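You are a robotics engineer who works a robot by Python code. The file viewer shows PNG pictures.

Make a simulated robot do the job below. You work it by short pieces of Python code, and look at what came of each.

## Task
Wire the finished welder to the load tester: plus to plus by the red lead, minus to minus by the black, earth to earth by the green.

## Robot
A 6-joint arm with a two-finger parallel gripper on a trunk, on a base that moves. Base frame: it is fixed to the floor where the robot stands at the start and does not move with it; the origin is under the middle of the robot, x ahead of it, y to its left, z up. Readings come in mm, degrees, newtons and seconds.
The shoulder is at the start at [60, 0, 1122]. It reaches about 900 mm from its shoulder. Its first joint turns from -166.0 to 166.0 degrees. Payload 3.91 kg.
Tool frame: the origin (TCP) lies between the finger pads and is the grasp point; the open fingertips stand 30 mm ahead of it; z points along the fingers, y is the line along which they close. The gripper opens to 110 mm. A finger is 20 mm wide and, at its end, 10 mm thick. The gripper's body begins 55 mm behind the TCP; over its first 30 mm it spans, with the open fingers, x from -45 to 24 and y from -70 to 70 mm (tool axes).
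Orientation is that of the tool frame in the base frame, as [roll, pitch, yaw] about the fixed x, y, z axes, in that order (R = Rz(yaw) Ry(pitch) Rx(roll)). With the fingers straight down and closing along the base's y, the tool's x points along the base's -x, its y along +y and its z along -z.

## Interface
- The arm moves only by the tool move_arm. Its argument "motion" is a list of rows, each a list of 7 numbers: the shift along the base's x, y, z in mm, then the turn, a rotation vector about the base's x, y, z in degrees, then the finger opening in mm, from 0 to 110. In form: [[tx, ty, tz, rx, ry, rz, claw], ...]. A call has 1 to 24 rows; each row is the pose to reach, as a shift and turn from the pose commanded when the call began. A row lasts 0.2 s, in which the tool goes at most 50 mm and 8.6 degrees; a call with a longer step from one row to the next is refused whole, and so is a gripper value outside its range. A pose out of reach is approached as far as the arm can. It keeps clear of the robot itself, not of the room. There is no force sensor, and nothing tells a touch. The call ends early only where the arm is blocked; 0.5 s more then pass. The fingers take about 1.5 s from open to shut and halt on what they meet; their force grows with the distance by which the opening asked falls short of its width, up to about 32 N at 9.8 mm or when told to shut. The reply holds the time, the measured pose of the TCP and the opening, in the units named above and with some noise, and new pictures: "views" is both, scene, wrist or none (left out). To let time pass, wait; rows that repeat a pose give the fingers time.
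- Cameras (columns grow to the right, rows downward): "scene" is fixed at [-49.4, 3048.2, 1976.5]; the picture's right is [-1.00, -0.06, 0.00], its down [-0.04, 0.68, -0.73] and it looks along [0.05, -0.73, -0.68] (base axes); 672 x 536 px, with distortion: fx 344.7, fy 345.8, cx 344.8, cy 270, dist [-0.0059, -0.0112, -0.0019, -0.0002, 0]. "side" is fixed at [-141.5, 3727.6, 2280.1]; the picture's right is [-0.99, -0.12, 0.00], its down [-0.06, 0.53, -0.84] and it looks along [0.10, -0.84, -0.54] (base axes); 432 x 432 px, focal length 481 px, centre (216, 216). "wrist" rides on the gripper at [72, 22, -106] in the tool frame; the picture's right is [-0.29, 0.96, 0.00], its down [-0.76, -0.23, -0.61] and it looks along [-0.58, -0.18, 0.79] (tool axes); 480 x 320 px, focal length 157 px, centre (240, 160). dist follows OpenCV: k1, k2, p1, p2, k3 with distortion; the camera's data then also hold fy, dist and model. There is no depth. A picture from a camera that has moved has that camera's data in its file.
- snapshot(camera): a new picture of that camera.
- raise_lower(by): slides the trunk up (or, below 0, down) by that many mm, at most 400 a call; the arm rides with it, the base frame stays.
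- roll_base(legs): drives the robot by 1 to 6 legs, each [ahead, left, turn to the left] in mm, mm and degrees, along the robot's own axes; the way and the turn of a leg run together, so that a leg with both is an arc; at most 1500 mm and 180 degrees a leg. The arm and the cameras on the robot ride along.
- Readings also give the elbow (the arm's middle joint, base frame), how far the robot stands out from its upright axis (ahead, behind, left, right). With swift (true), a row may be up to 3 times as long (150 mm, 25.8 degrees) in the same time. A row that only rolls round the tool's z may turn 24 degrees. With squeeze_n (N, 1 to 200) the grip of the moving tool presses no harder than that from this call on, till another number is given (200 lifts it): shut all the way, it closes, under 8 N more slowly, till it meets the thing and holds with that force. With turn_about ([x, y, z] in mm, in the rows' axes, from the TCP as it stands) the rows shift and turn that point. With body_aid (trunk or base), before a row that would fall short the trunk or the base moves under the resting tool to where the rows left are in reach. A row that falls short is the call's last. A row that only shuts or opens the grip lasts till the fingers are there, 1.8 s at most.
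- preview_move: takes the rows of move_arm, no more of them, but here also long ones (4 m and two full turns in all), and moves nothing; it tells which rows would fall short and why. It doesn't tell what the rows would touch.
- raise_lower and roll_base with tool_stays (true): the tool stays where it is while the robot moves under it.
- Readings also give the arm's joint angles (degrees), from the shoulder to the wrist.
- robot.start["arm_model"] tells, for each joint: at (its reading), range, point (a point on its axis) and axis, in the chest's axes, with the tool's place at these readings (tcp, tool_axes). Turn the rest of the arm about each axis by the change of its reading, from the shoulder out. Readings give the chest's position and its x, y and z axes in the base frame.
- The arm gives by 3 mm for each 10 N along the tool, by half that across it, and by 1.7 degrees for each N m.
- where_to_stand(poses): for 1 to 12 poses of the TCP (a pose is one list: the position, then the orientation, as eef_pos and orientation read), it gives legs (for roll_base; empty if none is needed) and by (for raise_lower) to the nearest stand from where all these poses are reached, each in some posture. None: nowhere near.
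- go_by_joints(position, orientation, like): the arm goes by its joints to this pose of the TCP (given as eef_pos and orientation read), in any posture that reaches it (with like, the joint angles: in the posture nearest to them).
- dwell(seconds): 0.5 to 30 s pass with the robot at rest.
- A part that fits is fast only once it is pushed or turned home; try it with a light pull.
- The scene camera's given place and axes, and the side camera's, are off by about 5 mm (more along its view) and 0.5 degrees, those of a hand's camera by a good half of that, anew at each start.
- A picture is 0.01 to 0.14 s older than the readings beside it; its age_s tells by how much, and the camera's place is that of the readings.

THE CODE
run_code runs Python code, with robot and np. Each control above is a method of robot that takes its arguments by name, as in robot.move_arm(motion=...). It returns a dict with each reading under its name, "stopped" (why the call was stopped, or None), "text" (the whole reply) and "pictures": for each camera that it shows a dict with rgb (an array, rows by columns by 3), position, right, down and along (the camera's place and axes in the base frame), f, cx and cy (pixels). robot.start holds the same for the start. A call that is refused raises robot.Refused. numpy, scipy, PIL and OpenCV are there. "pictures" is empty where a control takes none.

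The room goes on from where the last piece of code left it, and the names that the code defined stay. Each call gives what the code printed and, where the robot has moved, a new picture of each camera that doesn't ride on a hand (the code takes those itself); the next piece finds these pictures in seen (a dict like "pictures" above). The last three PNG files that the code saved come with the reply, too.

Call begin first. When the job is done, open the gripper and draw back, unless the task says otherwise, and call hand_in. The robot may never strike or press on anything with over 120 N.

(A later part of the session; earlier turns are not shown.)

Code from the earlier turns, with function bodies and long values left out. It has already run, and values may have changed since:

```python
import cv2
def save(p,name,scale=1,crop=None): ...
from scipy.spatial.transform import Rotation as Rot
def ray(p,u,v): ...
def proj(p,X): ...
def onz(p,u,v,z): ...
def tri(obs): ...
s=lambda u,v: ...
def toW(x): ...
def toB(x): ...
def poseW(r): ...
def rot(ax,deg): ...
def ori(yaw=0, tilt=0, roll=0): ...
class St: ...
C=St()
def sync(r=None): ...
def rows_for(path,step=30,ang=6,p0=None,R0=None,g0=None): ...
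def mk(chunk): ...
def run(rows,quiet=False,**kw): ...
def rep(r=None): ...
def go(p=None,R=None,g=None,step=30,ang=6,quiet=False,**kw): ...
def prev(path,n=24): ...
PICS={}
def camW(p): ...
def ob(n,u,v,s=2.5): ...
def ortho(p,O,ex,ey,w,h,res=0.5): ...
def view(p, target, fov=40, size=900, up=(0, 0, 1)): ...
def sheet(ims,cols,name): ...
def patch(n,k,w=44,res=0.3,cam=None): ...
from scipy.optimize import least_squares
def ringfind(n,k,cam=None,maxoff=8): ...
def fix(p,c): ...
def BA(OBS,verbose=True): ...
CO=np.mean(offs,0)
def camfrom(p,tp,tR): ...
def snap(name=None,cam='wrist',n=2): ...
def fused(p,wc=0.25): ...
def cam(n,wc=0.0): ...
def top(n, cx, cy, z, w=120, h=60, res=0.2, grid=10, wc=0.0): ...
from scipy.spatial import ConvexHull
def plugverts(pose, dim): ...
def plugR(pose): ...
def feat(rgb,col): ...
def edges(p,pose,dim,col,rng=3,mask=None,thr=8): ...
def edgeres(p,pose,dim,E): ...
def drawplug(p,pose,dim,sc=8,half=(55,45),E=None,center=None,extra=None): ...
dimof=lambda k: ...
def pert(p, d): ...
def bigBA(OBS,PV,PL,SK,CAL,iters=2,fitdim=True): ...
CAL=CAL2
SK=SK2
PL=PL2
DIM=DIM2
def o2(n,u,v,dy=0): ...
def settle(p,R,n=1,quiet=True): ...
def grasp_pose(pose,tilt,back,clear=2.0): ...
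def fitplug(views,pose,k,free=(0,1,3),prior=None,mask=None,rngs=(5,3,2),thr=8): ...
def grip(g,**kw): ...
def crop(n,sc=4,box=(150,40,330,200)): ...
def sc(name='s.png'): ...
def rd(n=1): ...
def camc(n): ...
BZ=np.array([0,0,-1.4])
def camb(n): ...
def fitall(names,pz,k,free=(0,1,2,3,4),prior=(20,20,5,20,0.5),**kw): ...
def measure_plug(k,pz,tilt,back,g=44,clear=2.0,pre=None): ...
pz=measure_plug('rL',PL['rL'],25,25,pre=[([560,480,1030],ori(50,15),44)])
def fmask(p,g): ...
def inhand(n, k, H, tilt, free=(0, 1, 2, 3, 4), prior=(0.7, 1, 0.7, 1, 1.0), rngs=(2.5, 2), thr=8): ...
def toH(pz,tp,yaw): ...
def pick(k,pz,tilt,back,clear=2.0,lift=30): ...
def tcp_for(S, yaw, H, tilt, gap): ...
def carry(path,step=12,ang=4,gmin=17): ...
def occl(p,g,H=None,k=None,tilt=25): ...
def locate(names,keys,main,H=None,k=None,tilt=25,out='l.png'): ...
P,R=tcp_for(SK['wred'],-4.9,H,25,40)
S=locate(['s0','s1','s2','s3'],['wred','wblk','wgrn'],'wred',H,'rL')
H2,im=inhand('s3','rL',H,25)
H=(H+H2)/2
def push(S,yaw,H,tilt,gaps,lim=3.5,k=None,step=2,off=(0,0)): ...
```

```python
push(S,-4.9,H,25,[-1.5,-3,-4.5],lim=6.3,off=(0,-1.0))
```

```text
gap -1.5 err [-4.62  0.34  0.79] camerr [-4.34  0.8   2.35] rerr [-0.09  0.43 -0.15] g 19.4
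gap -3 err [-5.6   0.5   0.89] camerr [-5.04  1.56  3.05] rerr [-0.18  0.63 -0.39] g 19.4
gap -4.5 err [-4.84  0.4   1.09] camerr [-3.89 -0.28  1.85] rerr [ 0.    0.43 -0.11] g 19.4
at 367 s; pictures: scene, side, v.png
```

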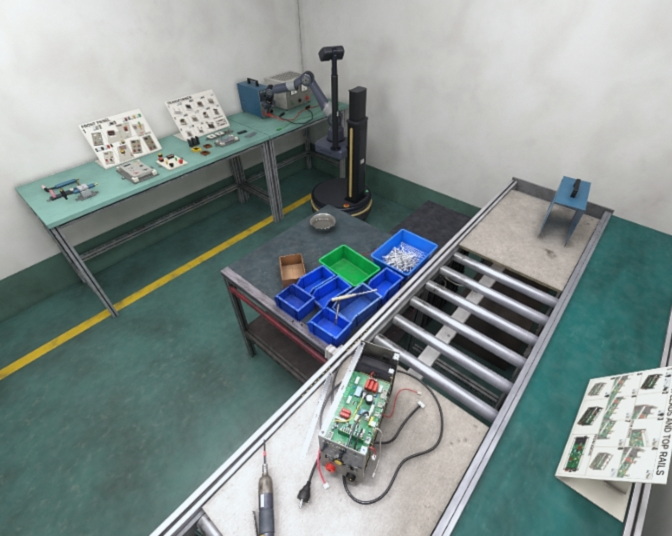

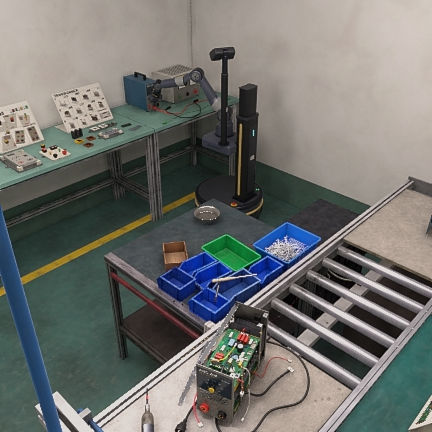

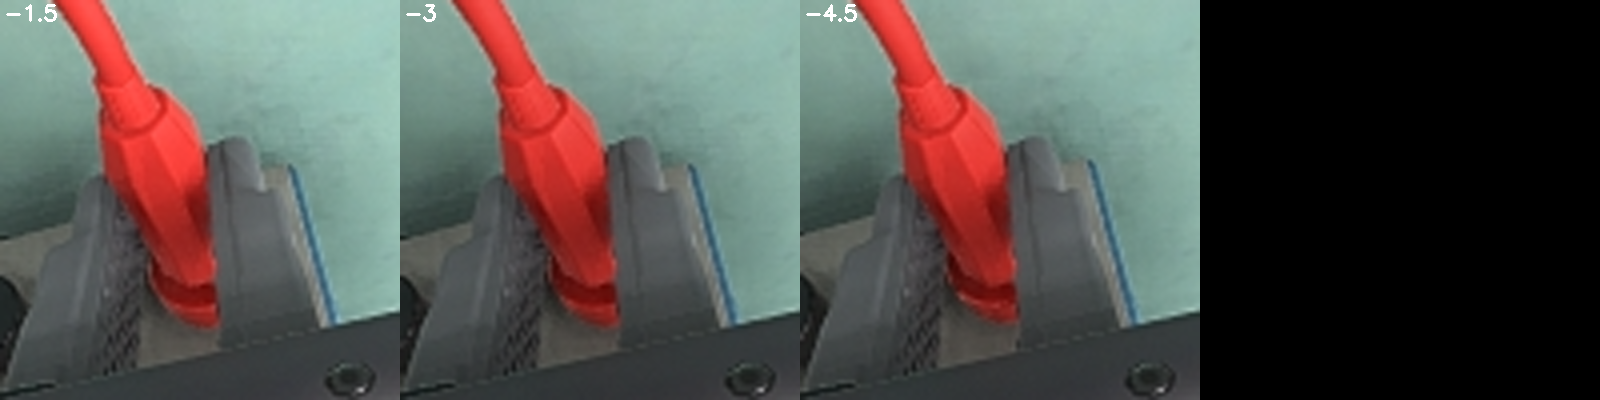

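```python
push(S,-4.9,H,25,[-6],lim=8,off=(0,-1.0))
push(S,-4.9,H,25,[-2,0,1.5,0.01],lim=8,off=(0,0))
def shift(a,b,box):
    A,B=[cv2.cvtColor(PICS[n]['rgb'],cv2.COLOR_RGB2GRAY).astype(np.float32) for n in (a,b)]
    T=A[box[1]:box[3],box[0]:box[2]];W=np.array([[1,0,box[0]],[0,1,box[1]]],np.float32)
    try:
        cc,W=cv2.findTransformECC(T,B,W,cv2.MOTION_TRANSLATION,(3,100,1e-6),None,1);return W[:,2]-box[:2]
    except Exception as e: return None
for n in ['i2','i-1.5','i-3','i-4.5','i-6','i-2','i0','i1.5','i0.01']: print(n,shift('i-4.5',n,(262,119,276,132)))
sheet([crop(n,4,(195,85,295,185)) for n in ['i-6','i-2','i1.5','i0.01']],4,'v.png')
```

```text
gap -6 err [-4.25  0.67  1.29] camerr [-4.32  1.1   2.55] rerr [-0.09  0.43 -0.15] g 19.4
gap -2 err [-0.4   0.55 -0.01] camerr [-0.54  1.05  0.25] rerr [-0.09  0.13 -0.15] g 19.4
gap 0 err [ 0.02  0.43 -0.81] camerr [ 0.99  0.67 -0.05] rerr [-0.   -0.27 -0.21] g 19.4
gap 1.5 err [ 1.44  0.37 -0.81] camerr [ 2.34  0.55 -0.25] rerr [-0.   -0.37 -0.21] g 19.4
gap 0.01 err [ 0.03  0.43 -0.71] camerr [1.   0.67 0.05] rerr [-0.   -0.27 -0.21] g 19.4
i2 [0.44 1.99]
i-1.5 [0.25 1.34]
i-3 [0.25 0.99]
i-4.5 [0. 0.]
i-6 [-0.14 -0.69]
i-2 [-0.29 -0.9 ]
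i0 [-0.26 -0.91]
i1.5 [-0.32 -0.92]
i0.01 [-0.32 -0.88]
at 372 s; pictures: scene, side, v.png
```

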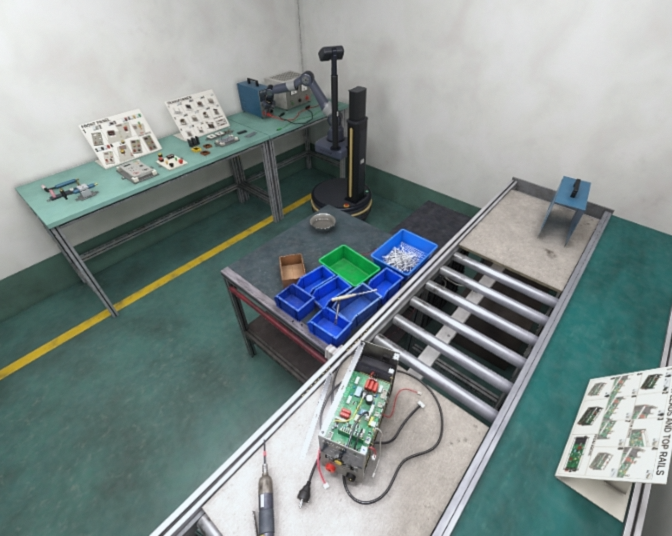

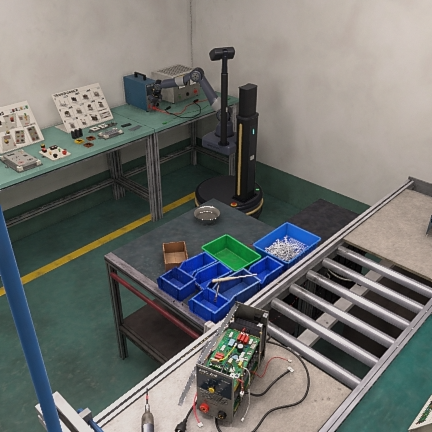

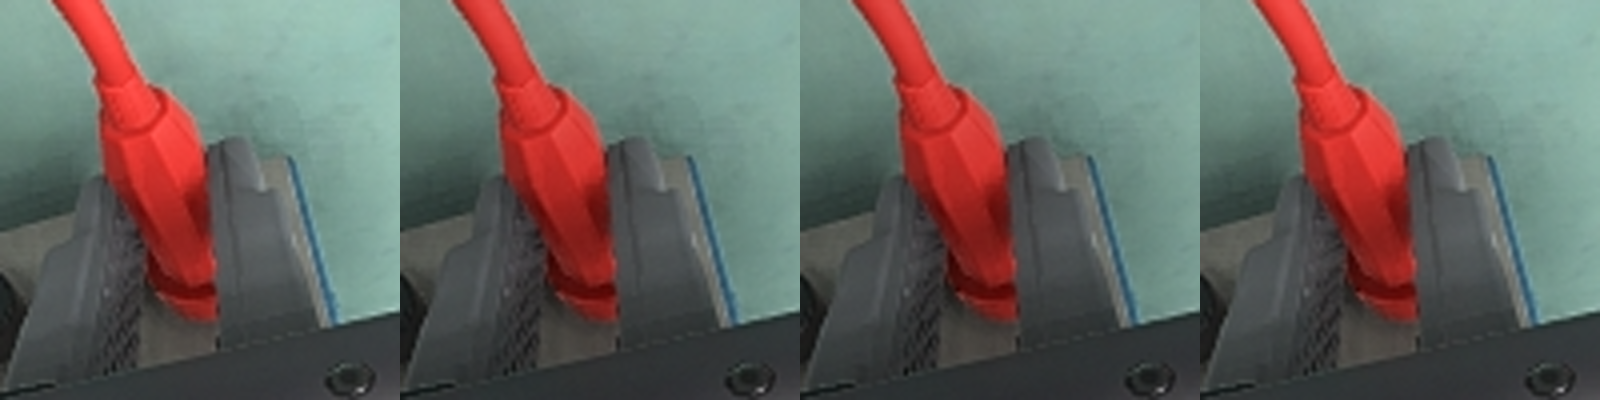

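```python
for n in ['i22','i2','i-4.5','i-6','i0.01']: print(n,shift('i22',n,(218,104,246,128)))
push(S,-4.9,H,25,[-4,-6.01,-7,-8,-9],lim=7,off=(0,-1.3))
for n in ['i-6','i-4','i-6.01','i-7','i-8','i-9']:
    if n in PICS: print(n,shift('i-4.5',n,(262,119,276,132)),shift('i22',n,(218,104,246,128)))
```

```text
i22 [0. 0.]
i2 [-0.11 -0.05]
i-4.5 [-0.13 -0.05]
i-6 [-0.14 -0.08]
i0.01 [-0.16 -0.13]
gap -4 err [-3.9   0.5   0.79] camerr [-2.15  0.72  1.35] rerr [-0.09  0.03 -0.05] g 19.4
gap -6.01 err [-5.76  0.62  0.99] camerr [-4.99  0.31  1.25] rerr [-0.18  0.23 -0.19] g 19.4
gap -7 err [-6.68  0.54  0.99] camerr [-5.91  0.23  1.35] rerr [-0.18  0.53 -0.09] g 19.4
gap -8 err [-7.68  0.54  0.99] camerr [-5.55  0.3   2.55] rerr [-0.27  0.53 -0.13] g 19.4
gap -9 err [-7.2   0.46  1.79] camerr [-6.52  0.58  3.05] rerr [-0.27  0.73 -0.13] g 19.4
i-6 [-0.14 -0.69] [-0.14 -0.08]
i-4 [-0.27 -0.87] [-0.12 -0.12]
i-6.01 [-0.13 -0.64] [-0.1  -0.15]
i-7 [-0.17 -0.65] [-0.09 -0.15]
i-8 [-0.13 -0.64] [-0.1  -0.16]
i-9 [-0.11 -0.48] [-0.07 -0.28]
at 377 s; pictures: scene, side, v.png
```

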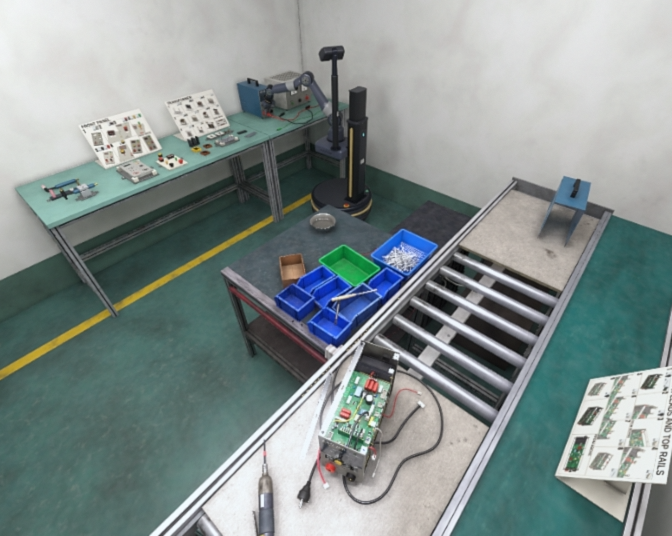

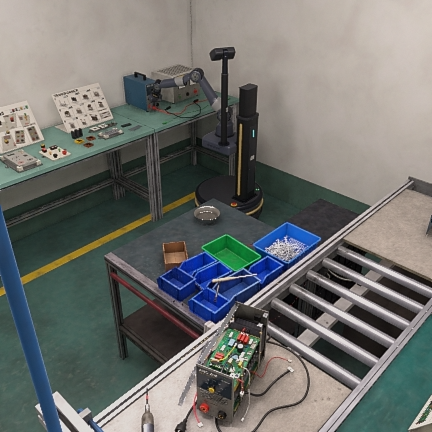

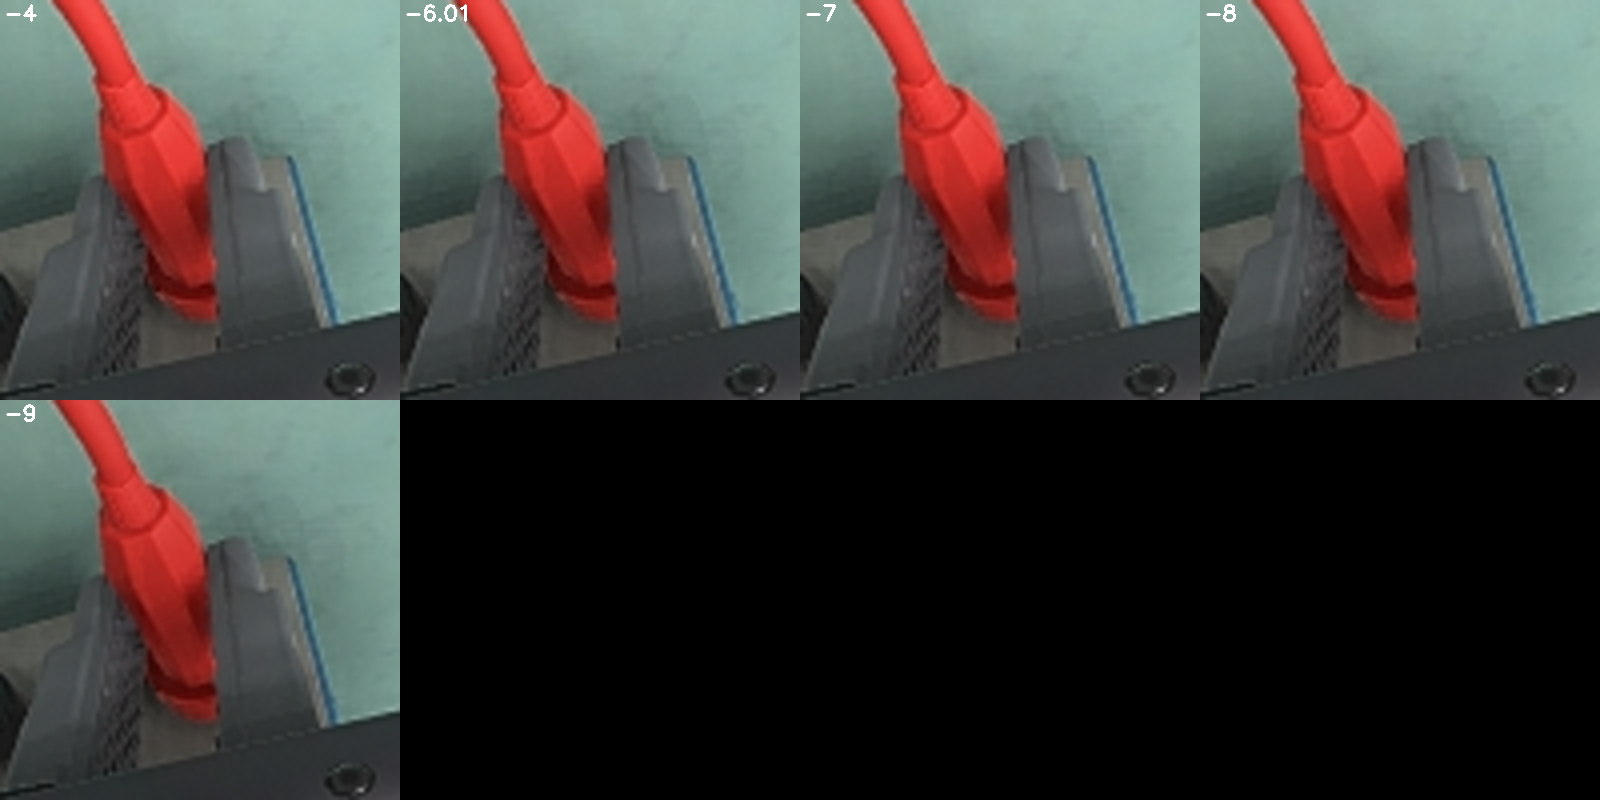

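```python
def release(S,yaw,H,tilt,gap=-1,g=36):
    P,R=tcp_for(S,yaw,H,tilt,gap);go(P,R,step=2)
    grip(round(C.last['gripper_width'])+5);grip(g)
    go(C.p-40*C.R[:,2]+[-5,0,10],step=8)
release(S,-4.9,H,25)
snap('r0')
go([625,470,975],ori(-30,15),110,step=15)
go([655,470,975],ori(-60,10),step=15);snap('r1')
pz,EE=fitplug([camb('r0'),camb('r1')],np.r_[S,-4.9,0],'rL',free=(0,1,2,3,4),rngs=(2,1.5))
sheet([drawplug(camb(n),pz,DIM['big'],5,(70,60),E) for n,E in zip(['r0','r1'],EE)],2,'v.png');save(PICS['r1'],'w.png',2)
```

```text
t 378.2 p [696.43 437.3  923.3 ] err [ 0.67  0.27 -1.41] rerr [-0.09  0.04  0.05] g 19.4 J [-26.4, 42.1, 0.0, 60.8, -15.3, 56.5, 37.7]
t 379.5 p [696.57 437.63 924.7 ] err [ 0.81  0.61 -0.01] rerr [-0.09  0.04  0.05] g 24.1 J [-26.5, 42.1, 0.0, 60.7, -15.4, 56.6, 37.8]
t 380.8 p [696.73 438.11 924.6 ] err [ 0.97  1.08 -0.11] rerr [-0.01 -0.07 -0.11] g 35.9 J [-26.5, 42.1, 0.0, 60.9, -15.4, 56.3, 37.9]
t 382.7 p [674.84 438.9  970.9 ] err [ 0.88  0.41 -0.09] rerr [-0.01 -0.07 -0.11] g 35.9 J [-27.6, 37.0, 0.0, 61.0, -15.1, 61.3, 37.6]
t 385.1 p [625.79 471.56 974.3 ] err [ 0.79  1.56 -0.7 ] rerr [-0.12 -0.39 -0.37] g 109.9 J [-32.9, 39.3, 0.0, 54.5, -13.8, 79.3, 65.0]
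t 386.6 p [656.08 471.36 974.6 ] err [ 1.08  1.36 -0.4 ] rerr [ 0.04  0.14 -0.12] g 109.9 J [-30.1, 49.4, 0.0, 36.6, -10.0, 94.0, 89.6]
rL fit [729.63 433.21 897.77  -5.88  -2.87] n [25, 27] rms 0.28
at 388 s; pictures: scene, side, v.png, w.png
```

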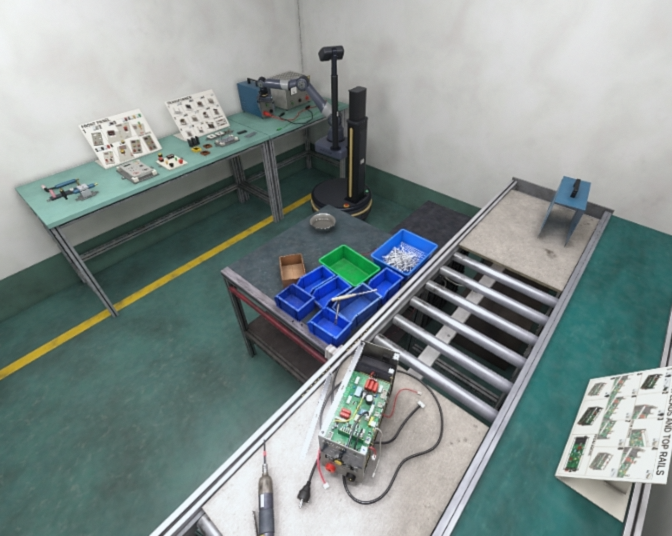

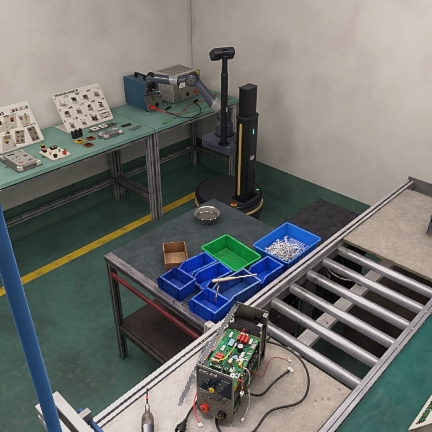

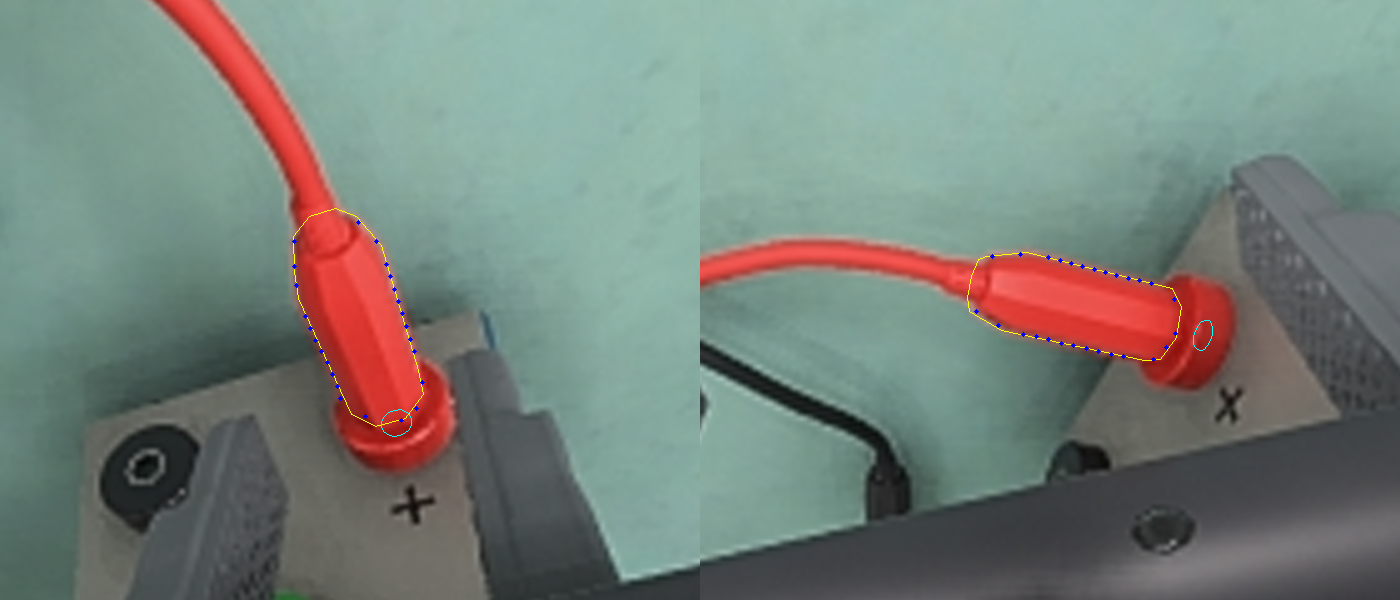

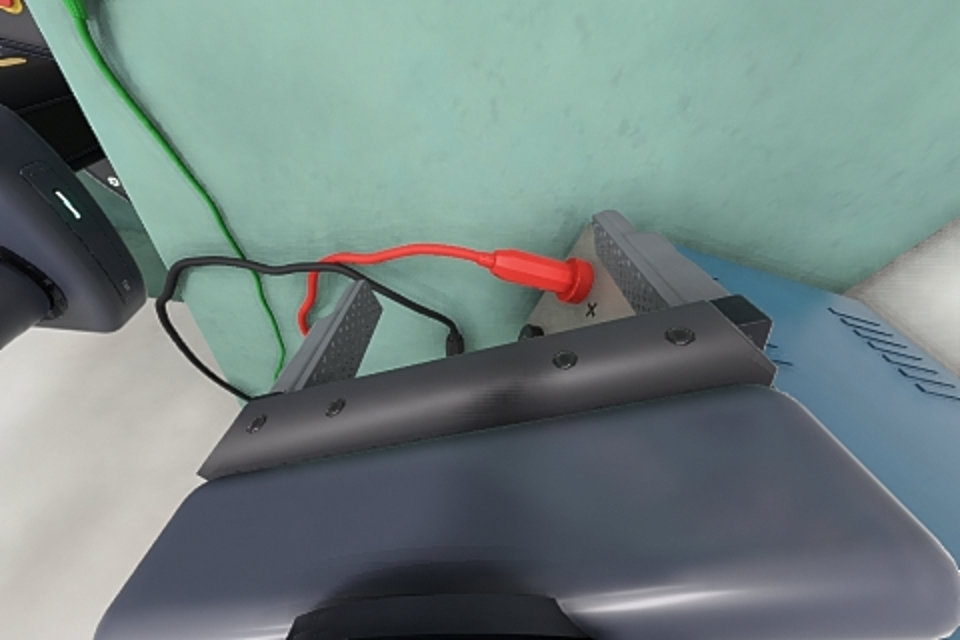

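```python
go([600,450,1030],ori(-30,5),step=20)
go([510,180,1120],ori(0,0));snap('d3')
sheet([top(n,560,170,853,1000,400,0.8,50) for n in ['d3']],1,'map.png')
pz=measure_plug('rR',PL['rR'],25,25,pre=[([560,-120,1030],ori(-50,15),44)]);rep()
```

```text
t 389.2 p [ 599.28  451.14 1030.  ] err [-0.72  1.14  0.  ] rerr [-0.06 -0.31  0.01] g 109.9 J [-29.2, 35.7, 0.0, 49.6, -4.5, 91.7, 59.1]
t 392.3 p [ 510.41  179.99 1119.1 ] err [ 0.41 -0.01 -0.9 ] rerr [-0.1  0.  -0.1] g 109.9 J [3.3, 12.8, 0.0, 65.6, 0.0, 101.5, -3.0]
rR fit [ 607.43 -247.8   860.33  -89.32   -0.05] n [53] rms 0.14
rR fit [ 607.53 -248.96  859.54  -89.15   -0.05] n [53, 56, 33] rms 0.24
bias [ 0.65  1.06 -0.98]
t 404.1 p [ 607.18 -210.08  909.4 ] err [ 0.18  1.95 -0.42] rerr [-0.1   0.09  0.08] g 43.9 J [34.1, 49.3, 0.0, 51.0, -22.4, 66.5, 61.8]
at 404 s; pictures: scene, side, map.png, v.png
```

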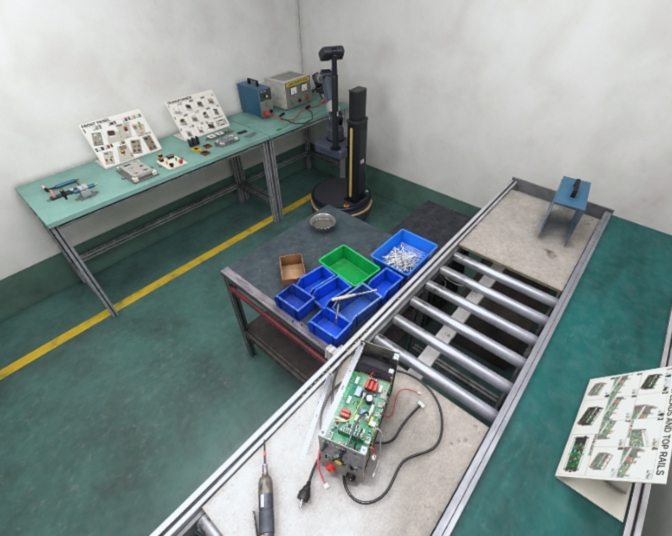

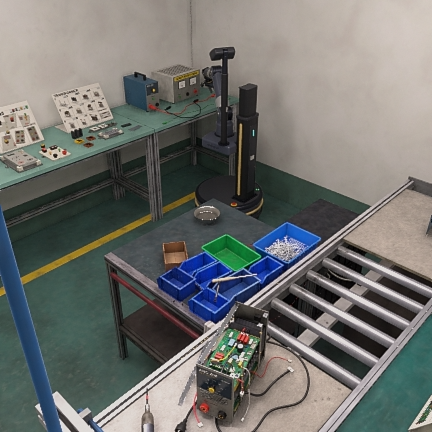

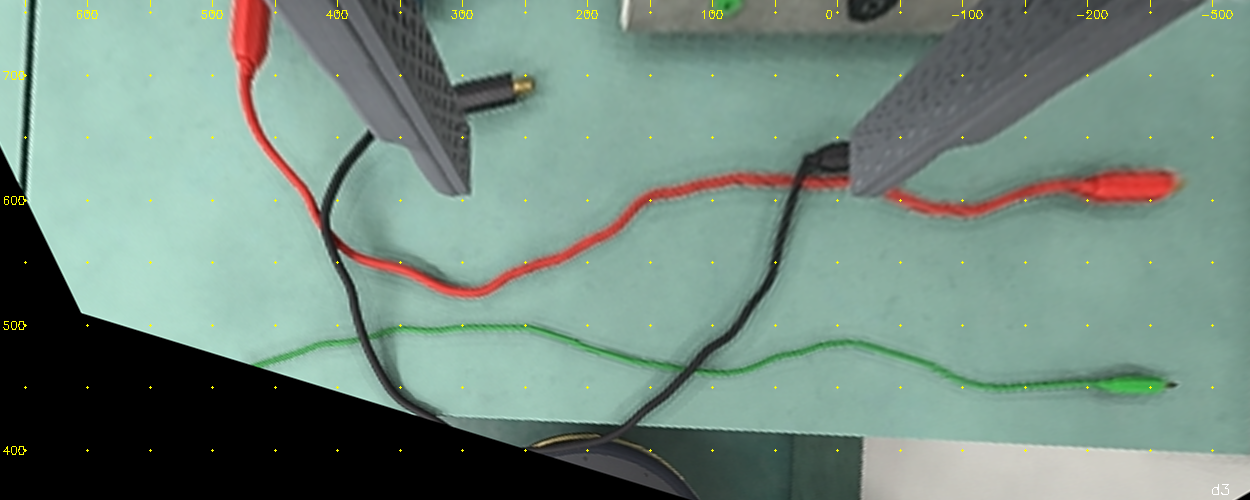

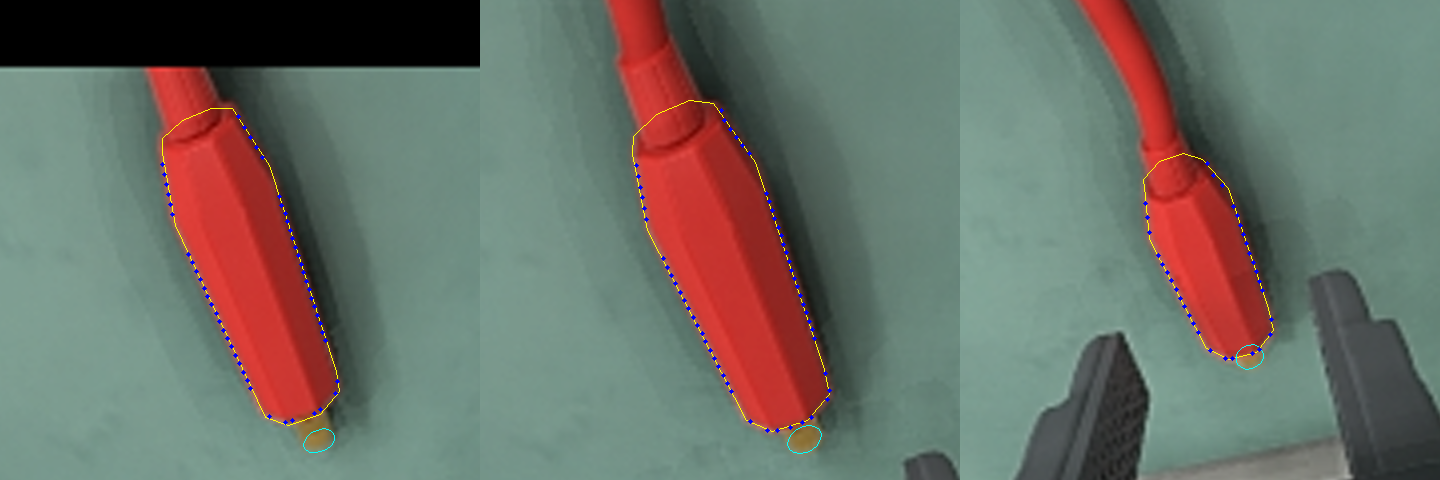

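```python
H=pick('rR',pz,25,25)
P,R=tcp_for(SK['tred'],-0.15,H,25,40);print(P)
carry([([575,-195,920],ori(-70,25)),([550,-160,925],ori(-35,25)),([570,-135,930],R),(P+[0,-42,10],R)])
snap('s0');go(P+[0,0,0],step=8,quiet=True);snap('s1');go(P+[-10,40,10],step=8,quiet=True);snap('s2');go(P,step=8);snap('s3')
S=locate(['s0','s1','s2','s3'],['tred','tblk','tgrn'],'tred',H,'rR')
H2,im=inhand('s3','rR',H,25)
sheet([crop(n,3,(150,20,350,200)) for n in ['s0','s1','s2','s3']],2,'v2.png')
```

```text
expected [ 36.14   0.   -23.88   0.    -0.05]
rR fit [ 36.68   0.15 -24.44   0.56  -0.32] n [32] rms 0.33
t 408.0 p [ 605.94 -211.64  883.7 ] err [-1.05  1.19 -1.12] rerr [-0.    0.27 -0.08] g 19.1 J [34.2, 50.6, 0.0, 52.8, -22.9, 63.6, 63.0]
rR fit [ 36.48  -0.32 -24.47   0.37   0.3 ] n [19] rms 0.22
t 410.6 p [ 606.28 -211.78  914.  ] err [-0.72  1.05 -0.82] rerr [-0.    0.27 -0.08] g 19.1 J [34.3, 49.2, 0.0, 50.2, -22.2, 67.4, 61.3]
rR fit [ 36.41  -0.35 -24.5    0.25   0.33] n [19] rms 0.09
[634.46 -94.19 931.61]
t 419.3 p [ 635.29 -135.52  939.  ] err [ 0.83  0.67 -2.61] rerr [ 0.18 -0.33  0.18] g 19.3 J [38.7, 41.2, 0.0, 59.6, 17.7, 60.4, -44.6]
t 426.9 p [634.09 -93.14 930.5 ] err [-0.37  1.05 -1.11] rerr [ 0.09 -0.33 -0.16] g 19.3 J [34.9, 37.6, 0.0, 67.1, 16.9, 55.3, -41.4]
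shift [ 1.05 -0.83 -0.78] sd [0.29 0.2  0.21] [('s0', 'tred', [-0.05, -0.22]), ('s0', 'tblk', [-0.11, -0.08]), ('s0', 'tgrn', [0.02, 0.05]), ('s1', 'tblk', [0.48, -0.18]), ('s1', 'tgrn', [0.81, -0.27]), ('s2', 'tblk', [-0.06, 0.24]), ('s2', 'tgrn', [-0.64, 0.47]), ('s3', 'tblk', [0.35, 0.15]), ('s3', 'tgrn', [-0.22, 0.72])]
rR fit [ 36.13  -0.57 -24.73  -0.44   0.16] n [19] rms 0.15
at 428 s; pictures: scene, side, v.png, l.png, v2.png
```

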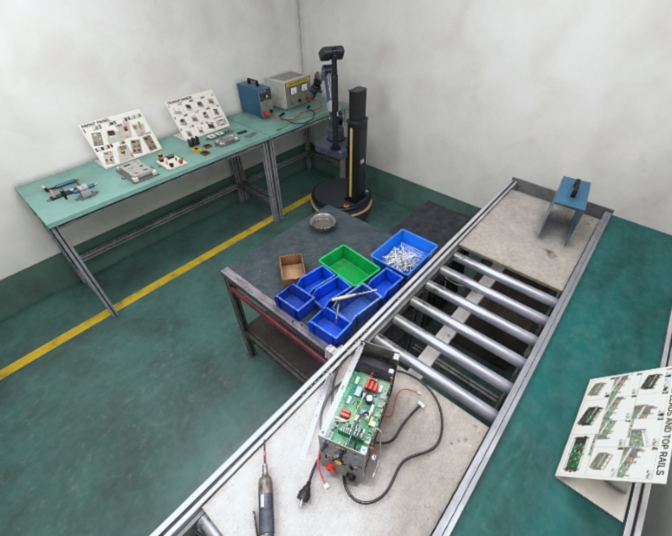

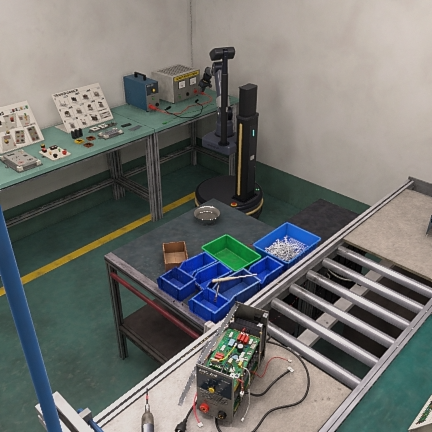

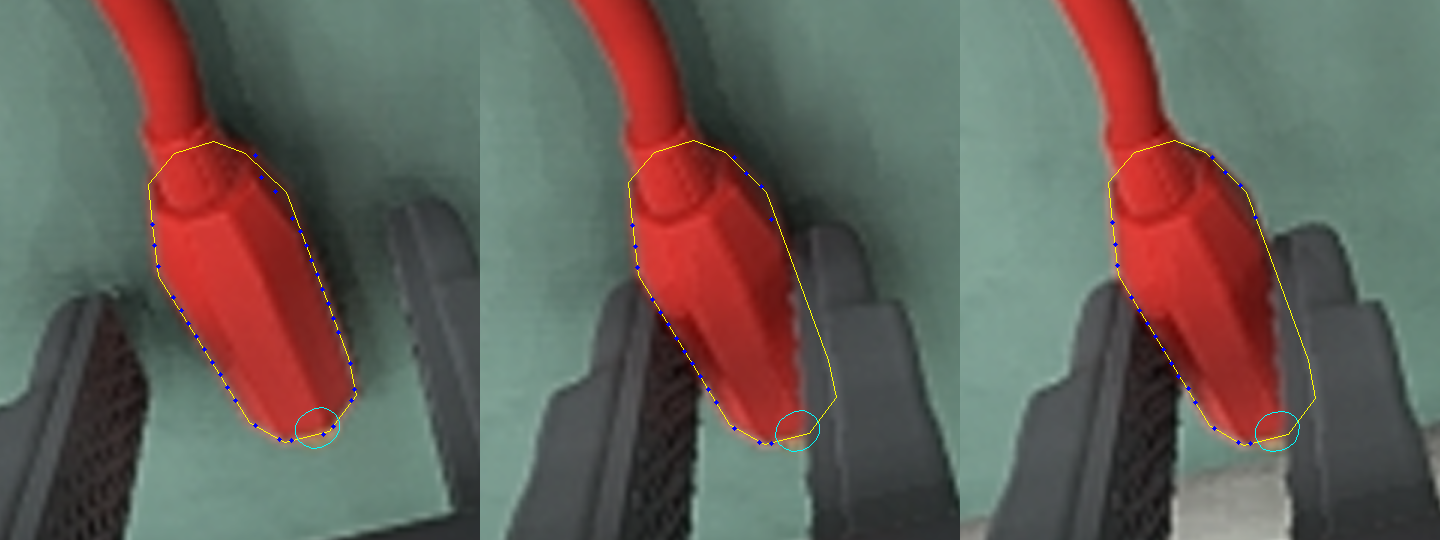

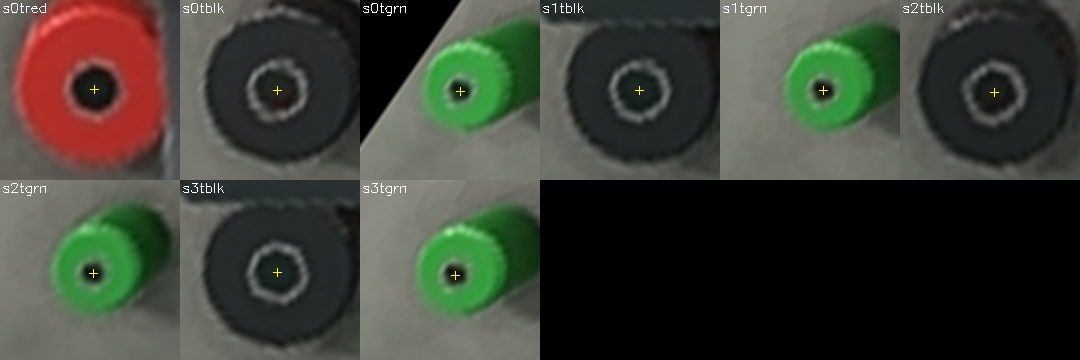

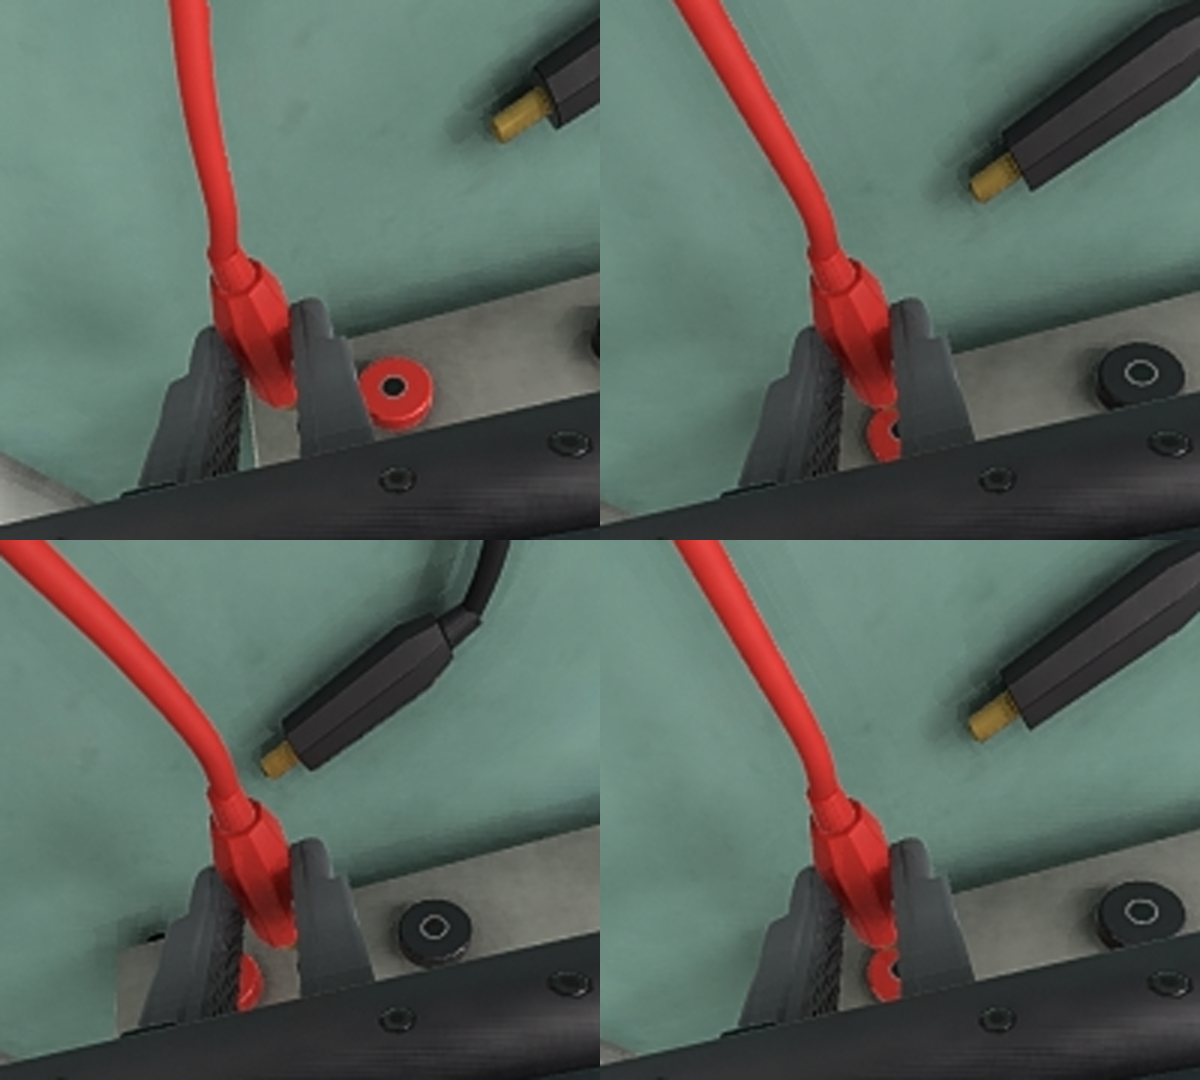

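```python
H=np.array([35.9,-0.2,-24.0,0,0.1])
def push(S,yaw,H,tilt,gaps,lim=3.5,step=2,off=(0,0),ref=None,sh=None,zc=0.0):
    Rz=rot('z',yaw);ims=[];e=0
    for g in gaps:
        S1=S+Rz@np.array([0,off[0],off[1]+zc*min(0,e)])
        P,R=tcp_for(S1,yaw,H,tilt,g);go(P,R,step=step,quiet=True);n='i%g'%g;q=snap(n,n=1)
        e1=Rz.T@(q['tp']-P-BZ);e2=Rz.T@(q['position']-R@CO-P-BZ);e=(e1[0]+e2[0])/2
        s=''
        if ref:
            c=camb(n);uv,dd=ringfind(n,ref,c,maxoff=7)
            t=least_squares(lambda t:proj(c,SK[ref]+sh+Rz@np.array([t[0],0,t[1]]))-uv,[0,0]).x
            s='vis gap %.2f dz %.2f uv %s'%(g+t[0],-t[1],uv)
        print('gap',g,'real %.1f'%(g-e),'err',(e1+e2)/2,'pitch %.2f'%(Rz.T@np.degrees(Rot.from_matrix(q['tR']@R.T).as_rotvec()))[1],'g',q['g'],s)
        im=crop(n,3,(195,85,325,185));cv2.putText(im,str(g),(4,20),0,0.7,(255,255,255),2);ims.append(im)
        if e<-lim: print('resistance');break
    sheet(ims,4,'v.png')
sh=S-SK['tred']
push(S,-0.15,H,25,[22,17,14,11,8],ref='tblk',sh=sh,lim=3.0,zc=0.25)
```

```text
gap 22 real 22.0 err [-0.04  0.6   0.62] pitch 0.00 g 19.3 vis gap 23.35 dz 0.00 uv [335.47 135.8 ]
gap 17 real 17.4 err [-0.42  0.47 -0.87] pitch 0.00 g 19.3 vis gap 17.85 dz 0.06 uv [336.8  132.89]
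gap 14 real 14.3 err [-0.33  1.    0.13] pitch 0.00 g 19.3 vis gap 15.02 dz 0.49 uv [337.4  131.11]
gap 11 real 11.9 err [-0.94  0.5   0.16] pitch 0.00 g 19.3 vis gap 11.18 dz 0.21 uv [338.52 129.13]
gap 8 real 9.8 err [-1.76 -0.13  0.51] pitch 0.10 g 19.3 vis gap 9.94 dz 0.49 uv [338.8  128.32]
at 436 s; pictures: scene, side, v.png
```

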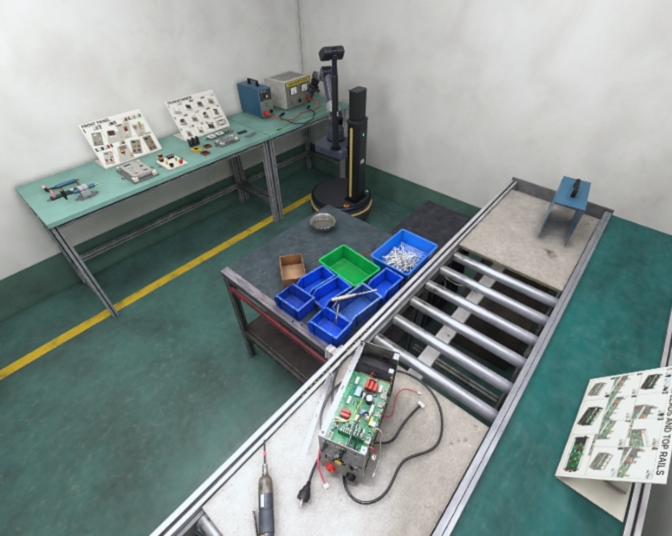

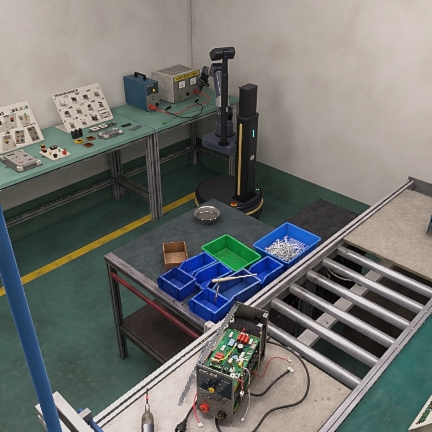

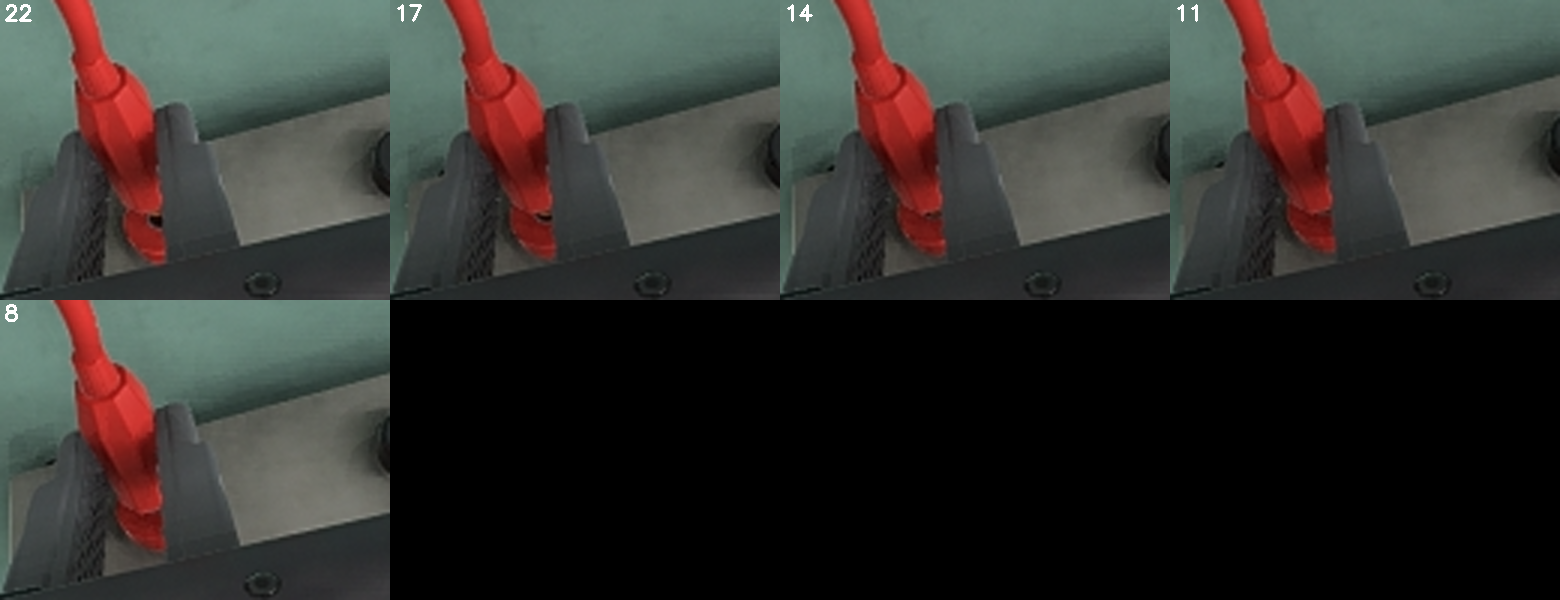

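```python
push(S,-0.15,H,25,[5,2,0,-2,-3.5,-5,-6.5,-8],ref='tblk',sh=sh,lim=6.8,zc=0.2,off=(0,-0.2))
```

```text
gap 5 real 6.2 err [-1.22  0.52  0.62] pitch 0.20 g 19.3 vis gap 6.10 dz 0.41 uv [339.89 126.07]
gap 2 real 4.8 err [-2.81 -0.03  1.27] pitch 0.30 g 19.3 vis gap 5.19 dz 0.83 uv [340.08 125.37]
gap 0 real 4.4 err [-4.38 -0.23  2.03] pitch 0.30 g 19.0 vis gap 4.30 dz 0.94 uv [340.42 124.98]
gap -2 real 3.3 err [-5.29  0.03  2.45] pitch 0.50 g 19.0 vis gap 3.40 dz 1.26 uv [340.68 124.42]
gap -3.5 real 1.0 err [-4.54 -0.07  1.58] pitch 0.30 g 19.0 vis gap 1.06 dz 1.38 uv [341.41 122.98]
gap -5 real -0.7 err [-4.35  0.29  2.13] pitch 0.40 g 19.2 vis gap -0.69 dz 1.16 uv [341.97 121.9 ]
gap -6.5 real -0.7 err [-5.78  0.45  2.14] pitch 0.40 g 19.2 vis gap -0.73 dz 1.11 uv [341.98 121.88]
gap -8 real -0.8 err [-7.18  0.04  2.33] pitch 0.60 g 19.2 vis gap -0.76 dz 1.37 uv [342.01 121.89]
resistance
at 444 s; pictures: scene, side, v.png
```

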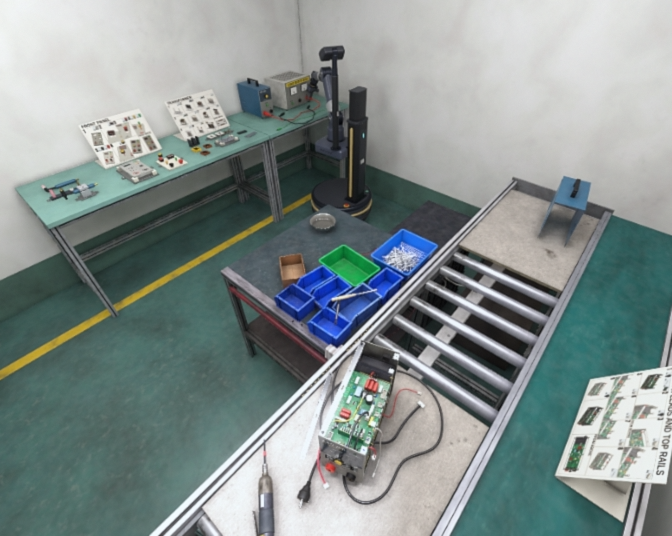

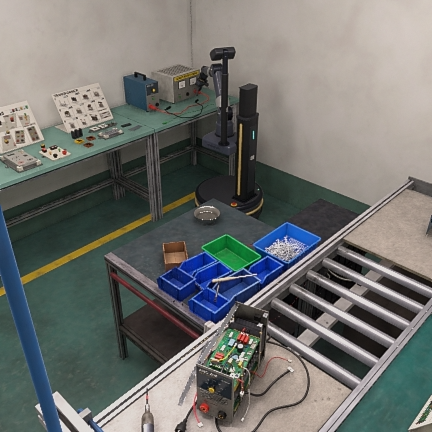

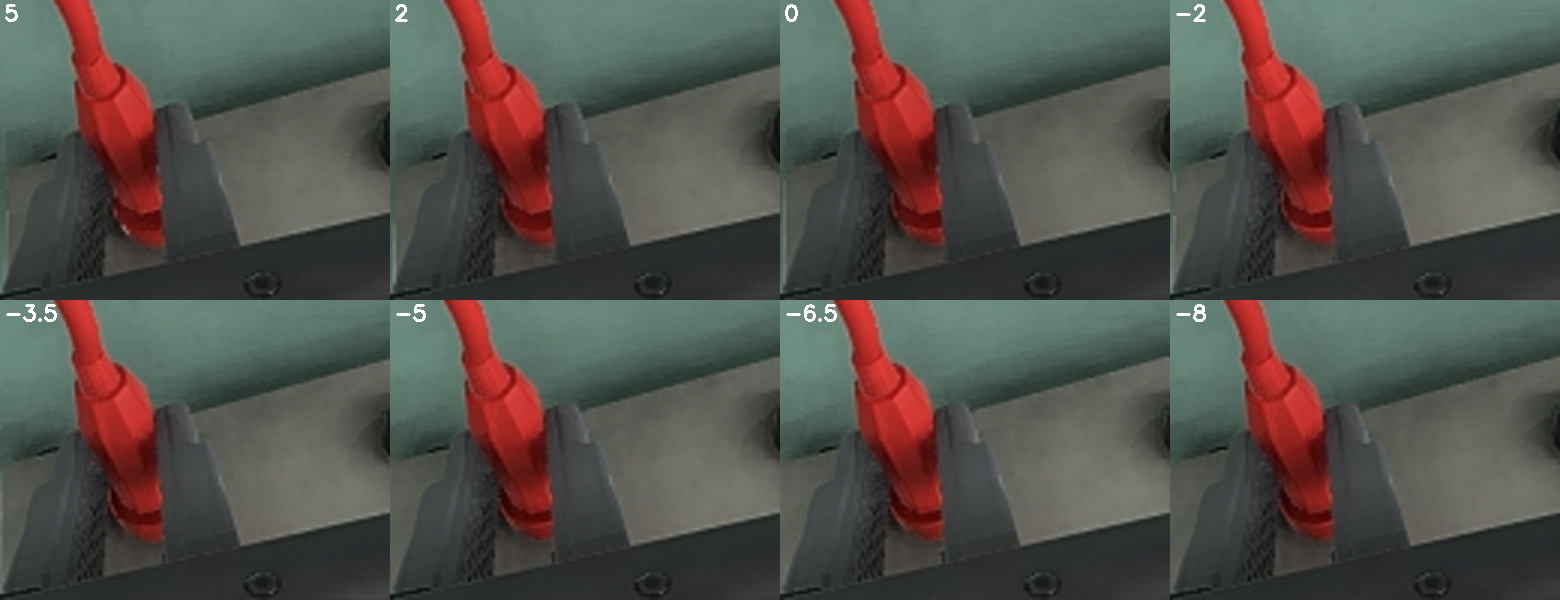

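```python
push(S,-0.15,H,25,[-3,0,1.5],ref='tblk',sh=sh,lim=8,off=(0,0.3))
release(S,-0.15,H,25,gap=-0.7)
go([640,-60,990],ori(-20,10),110,step=15);snap('r1')
go([600,20,1100],ori(0,0),step=20);snap('d1')
go([600,330,1100],ori(0,0));snap('d2')
sheet([top(n,600,170,856,1000,360,0.8,50) for n in ['d1','d2']],1,'map.png');save(PICS['r1'],'w.png',2)
```

```text
gap -3 real 0.0 err [-3.04  0.06  0.12] pitch 0.30 g 19.2 vis gap -0.71 dz -0.36 uv [342.03 121.97]
gap 0 real 0.5 err [-0.49  0.18 -0.53] pitch -0.10 g 19.2 vis gap -0.84 dz -0.49 uv [342.12 122.  ]
gap 1.5 real 0.1 err [ 1.36  0.29 -0.48] pitch -0.20 g 19.2 vis gap -0.80 dz -0.65 uv [342.18 122.13]
t 447.1 p [676.18 -95.27 928.6 ] err [-0.44  0.16 -1.58] rerr [-0.09 -0.2   0.01] g 19.2 J [32.6, 43.2, 0.0, 58.0, 15.5, 58.0, -38.2]
t 448.4 p [675.2 -94.  927.4] err [-1.42  1.44 -2.78] rerr [-0.   -0.1   0.05] g 24.2 J [32.5, 43.3, 0.0, 58.1, 15.5, 58.0, -38.2]
t 449.7 p [675.45 -93.48 927.7 ] err [-1.17  1.96 -2.48] rerr [-0.   -0.1   0.05] g 36.3 J [32.5, 43.2, 0.0, 58.0, 15.4, 58.1, -38.1]
t 451.5 p [654.46 -94.37 974.2 ] err [-0.32  1.03 -2.27] rerr [-0.   -0.1   0.05] g 36.3 J [33.8, 38.3, 0.0, 58.1, 15.2, 63.1, -38.0]
t 452.9 p [639.9  -59.19 987.5 ] err [-0.1   0.81 -2.5 ] rerr [-0.23 -0.34 -0.12] g 109.6 J [27.4, 38.9, 0.0, 52.0, 1.2, 78.6, -7.3]
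t 456.0 p [ 600.05   22.24 1097.6 ] err [ 0.05  2.24 -2.4 ] rerr [-0.2 -0.3 -0. ] g 109.6 J [20.8, 33.3, 0.0, 41.5, 0.1, 104.8, -20.7]
t 460.3 p [ 600.43  329.97 1098.6 ] err [ 0.43 -0.03 -1.4 ] rerr [-0.1 -0.3 -0.1] g 109.6 J [-15.0, 30.3, 0.0, 45.9, -0.1, 103.5, 15.2]
at 461 s; pictures: scene, side, v.png, map.png, w.png
```

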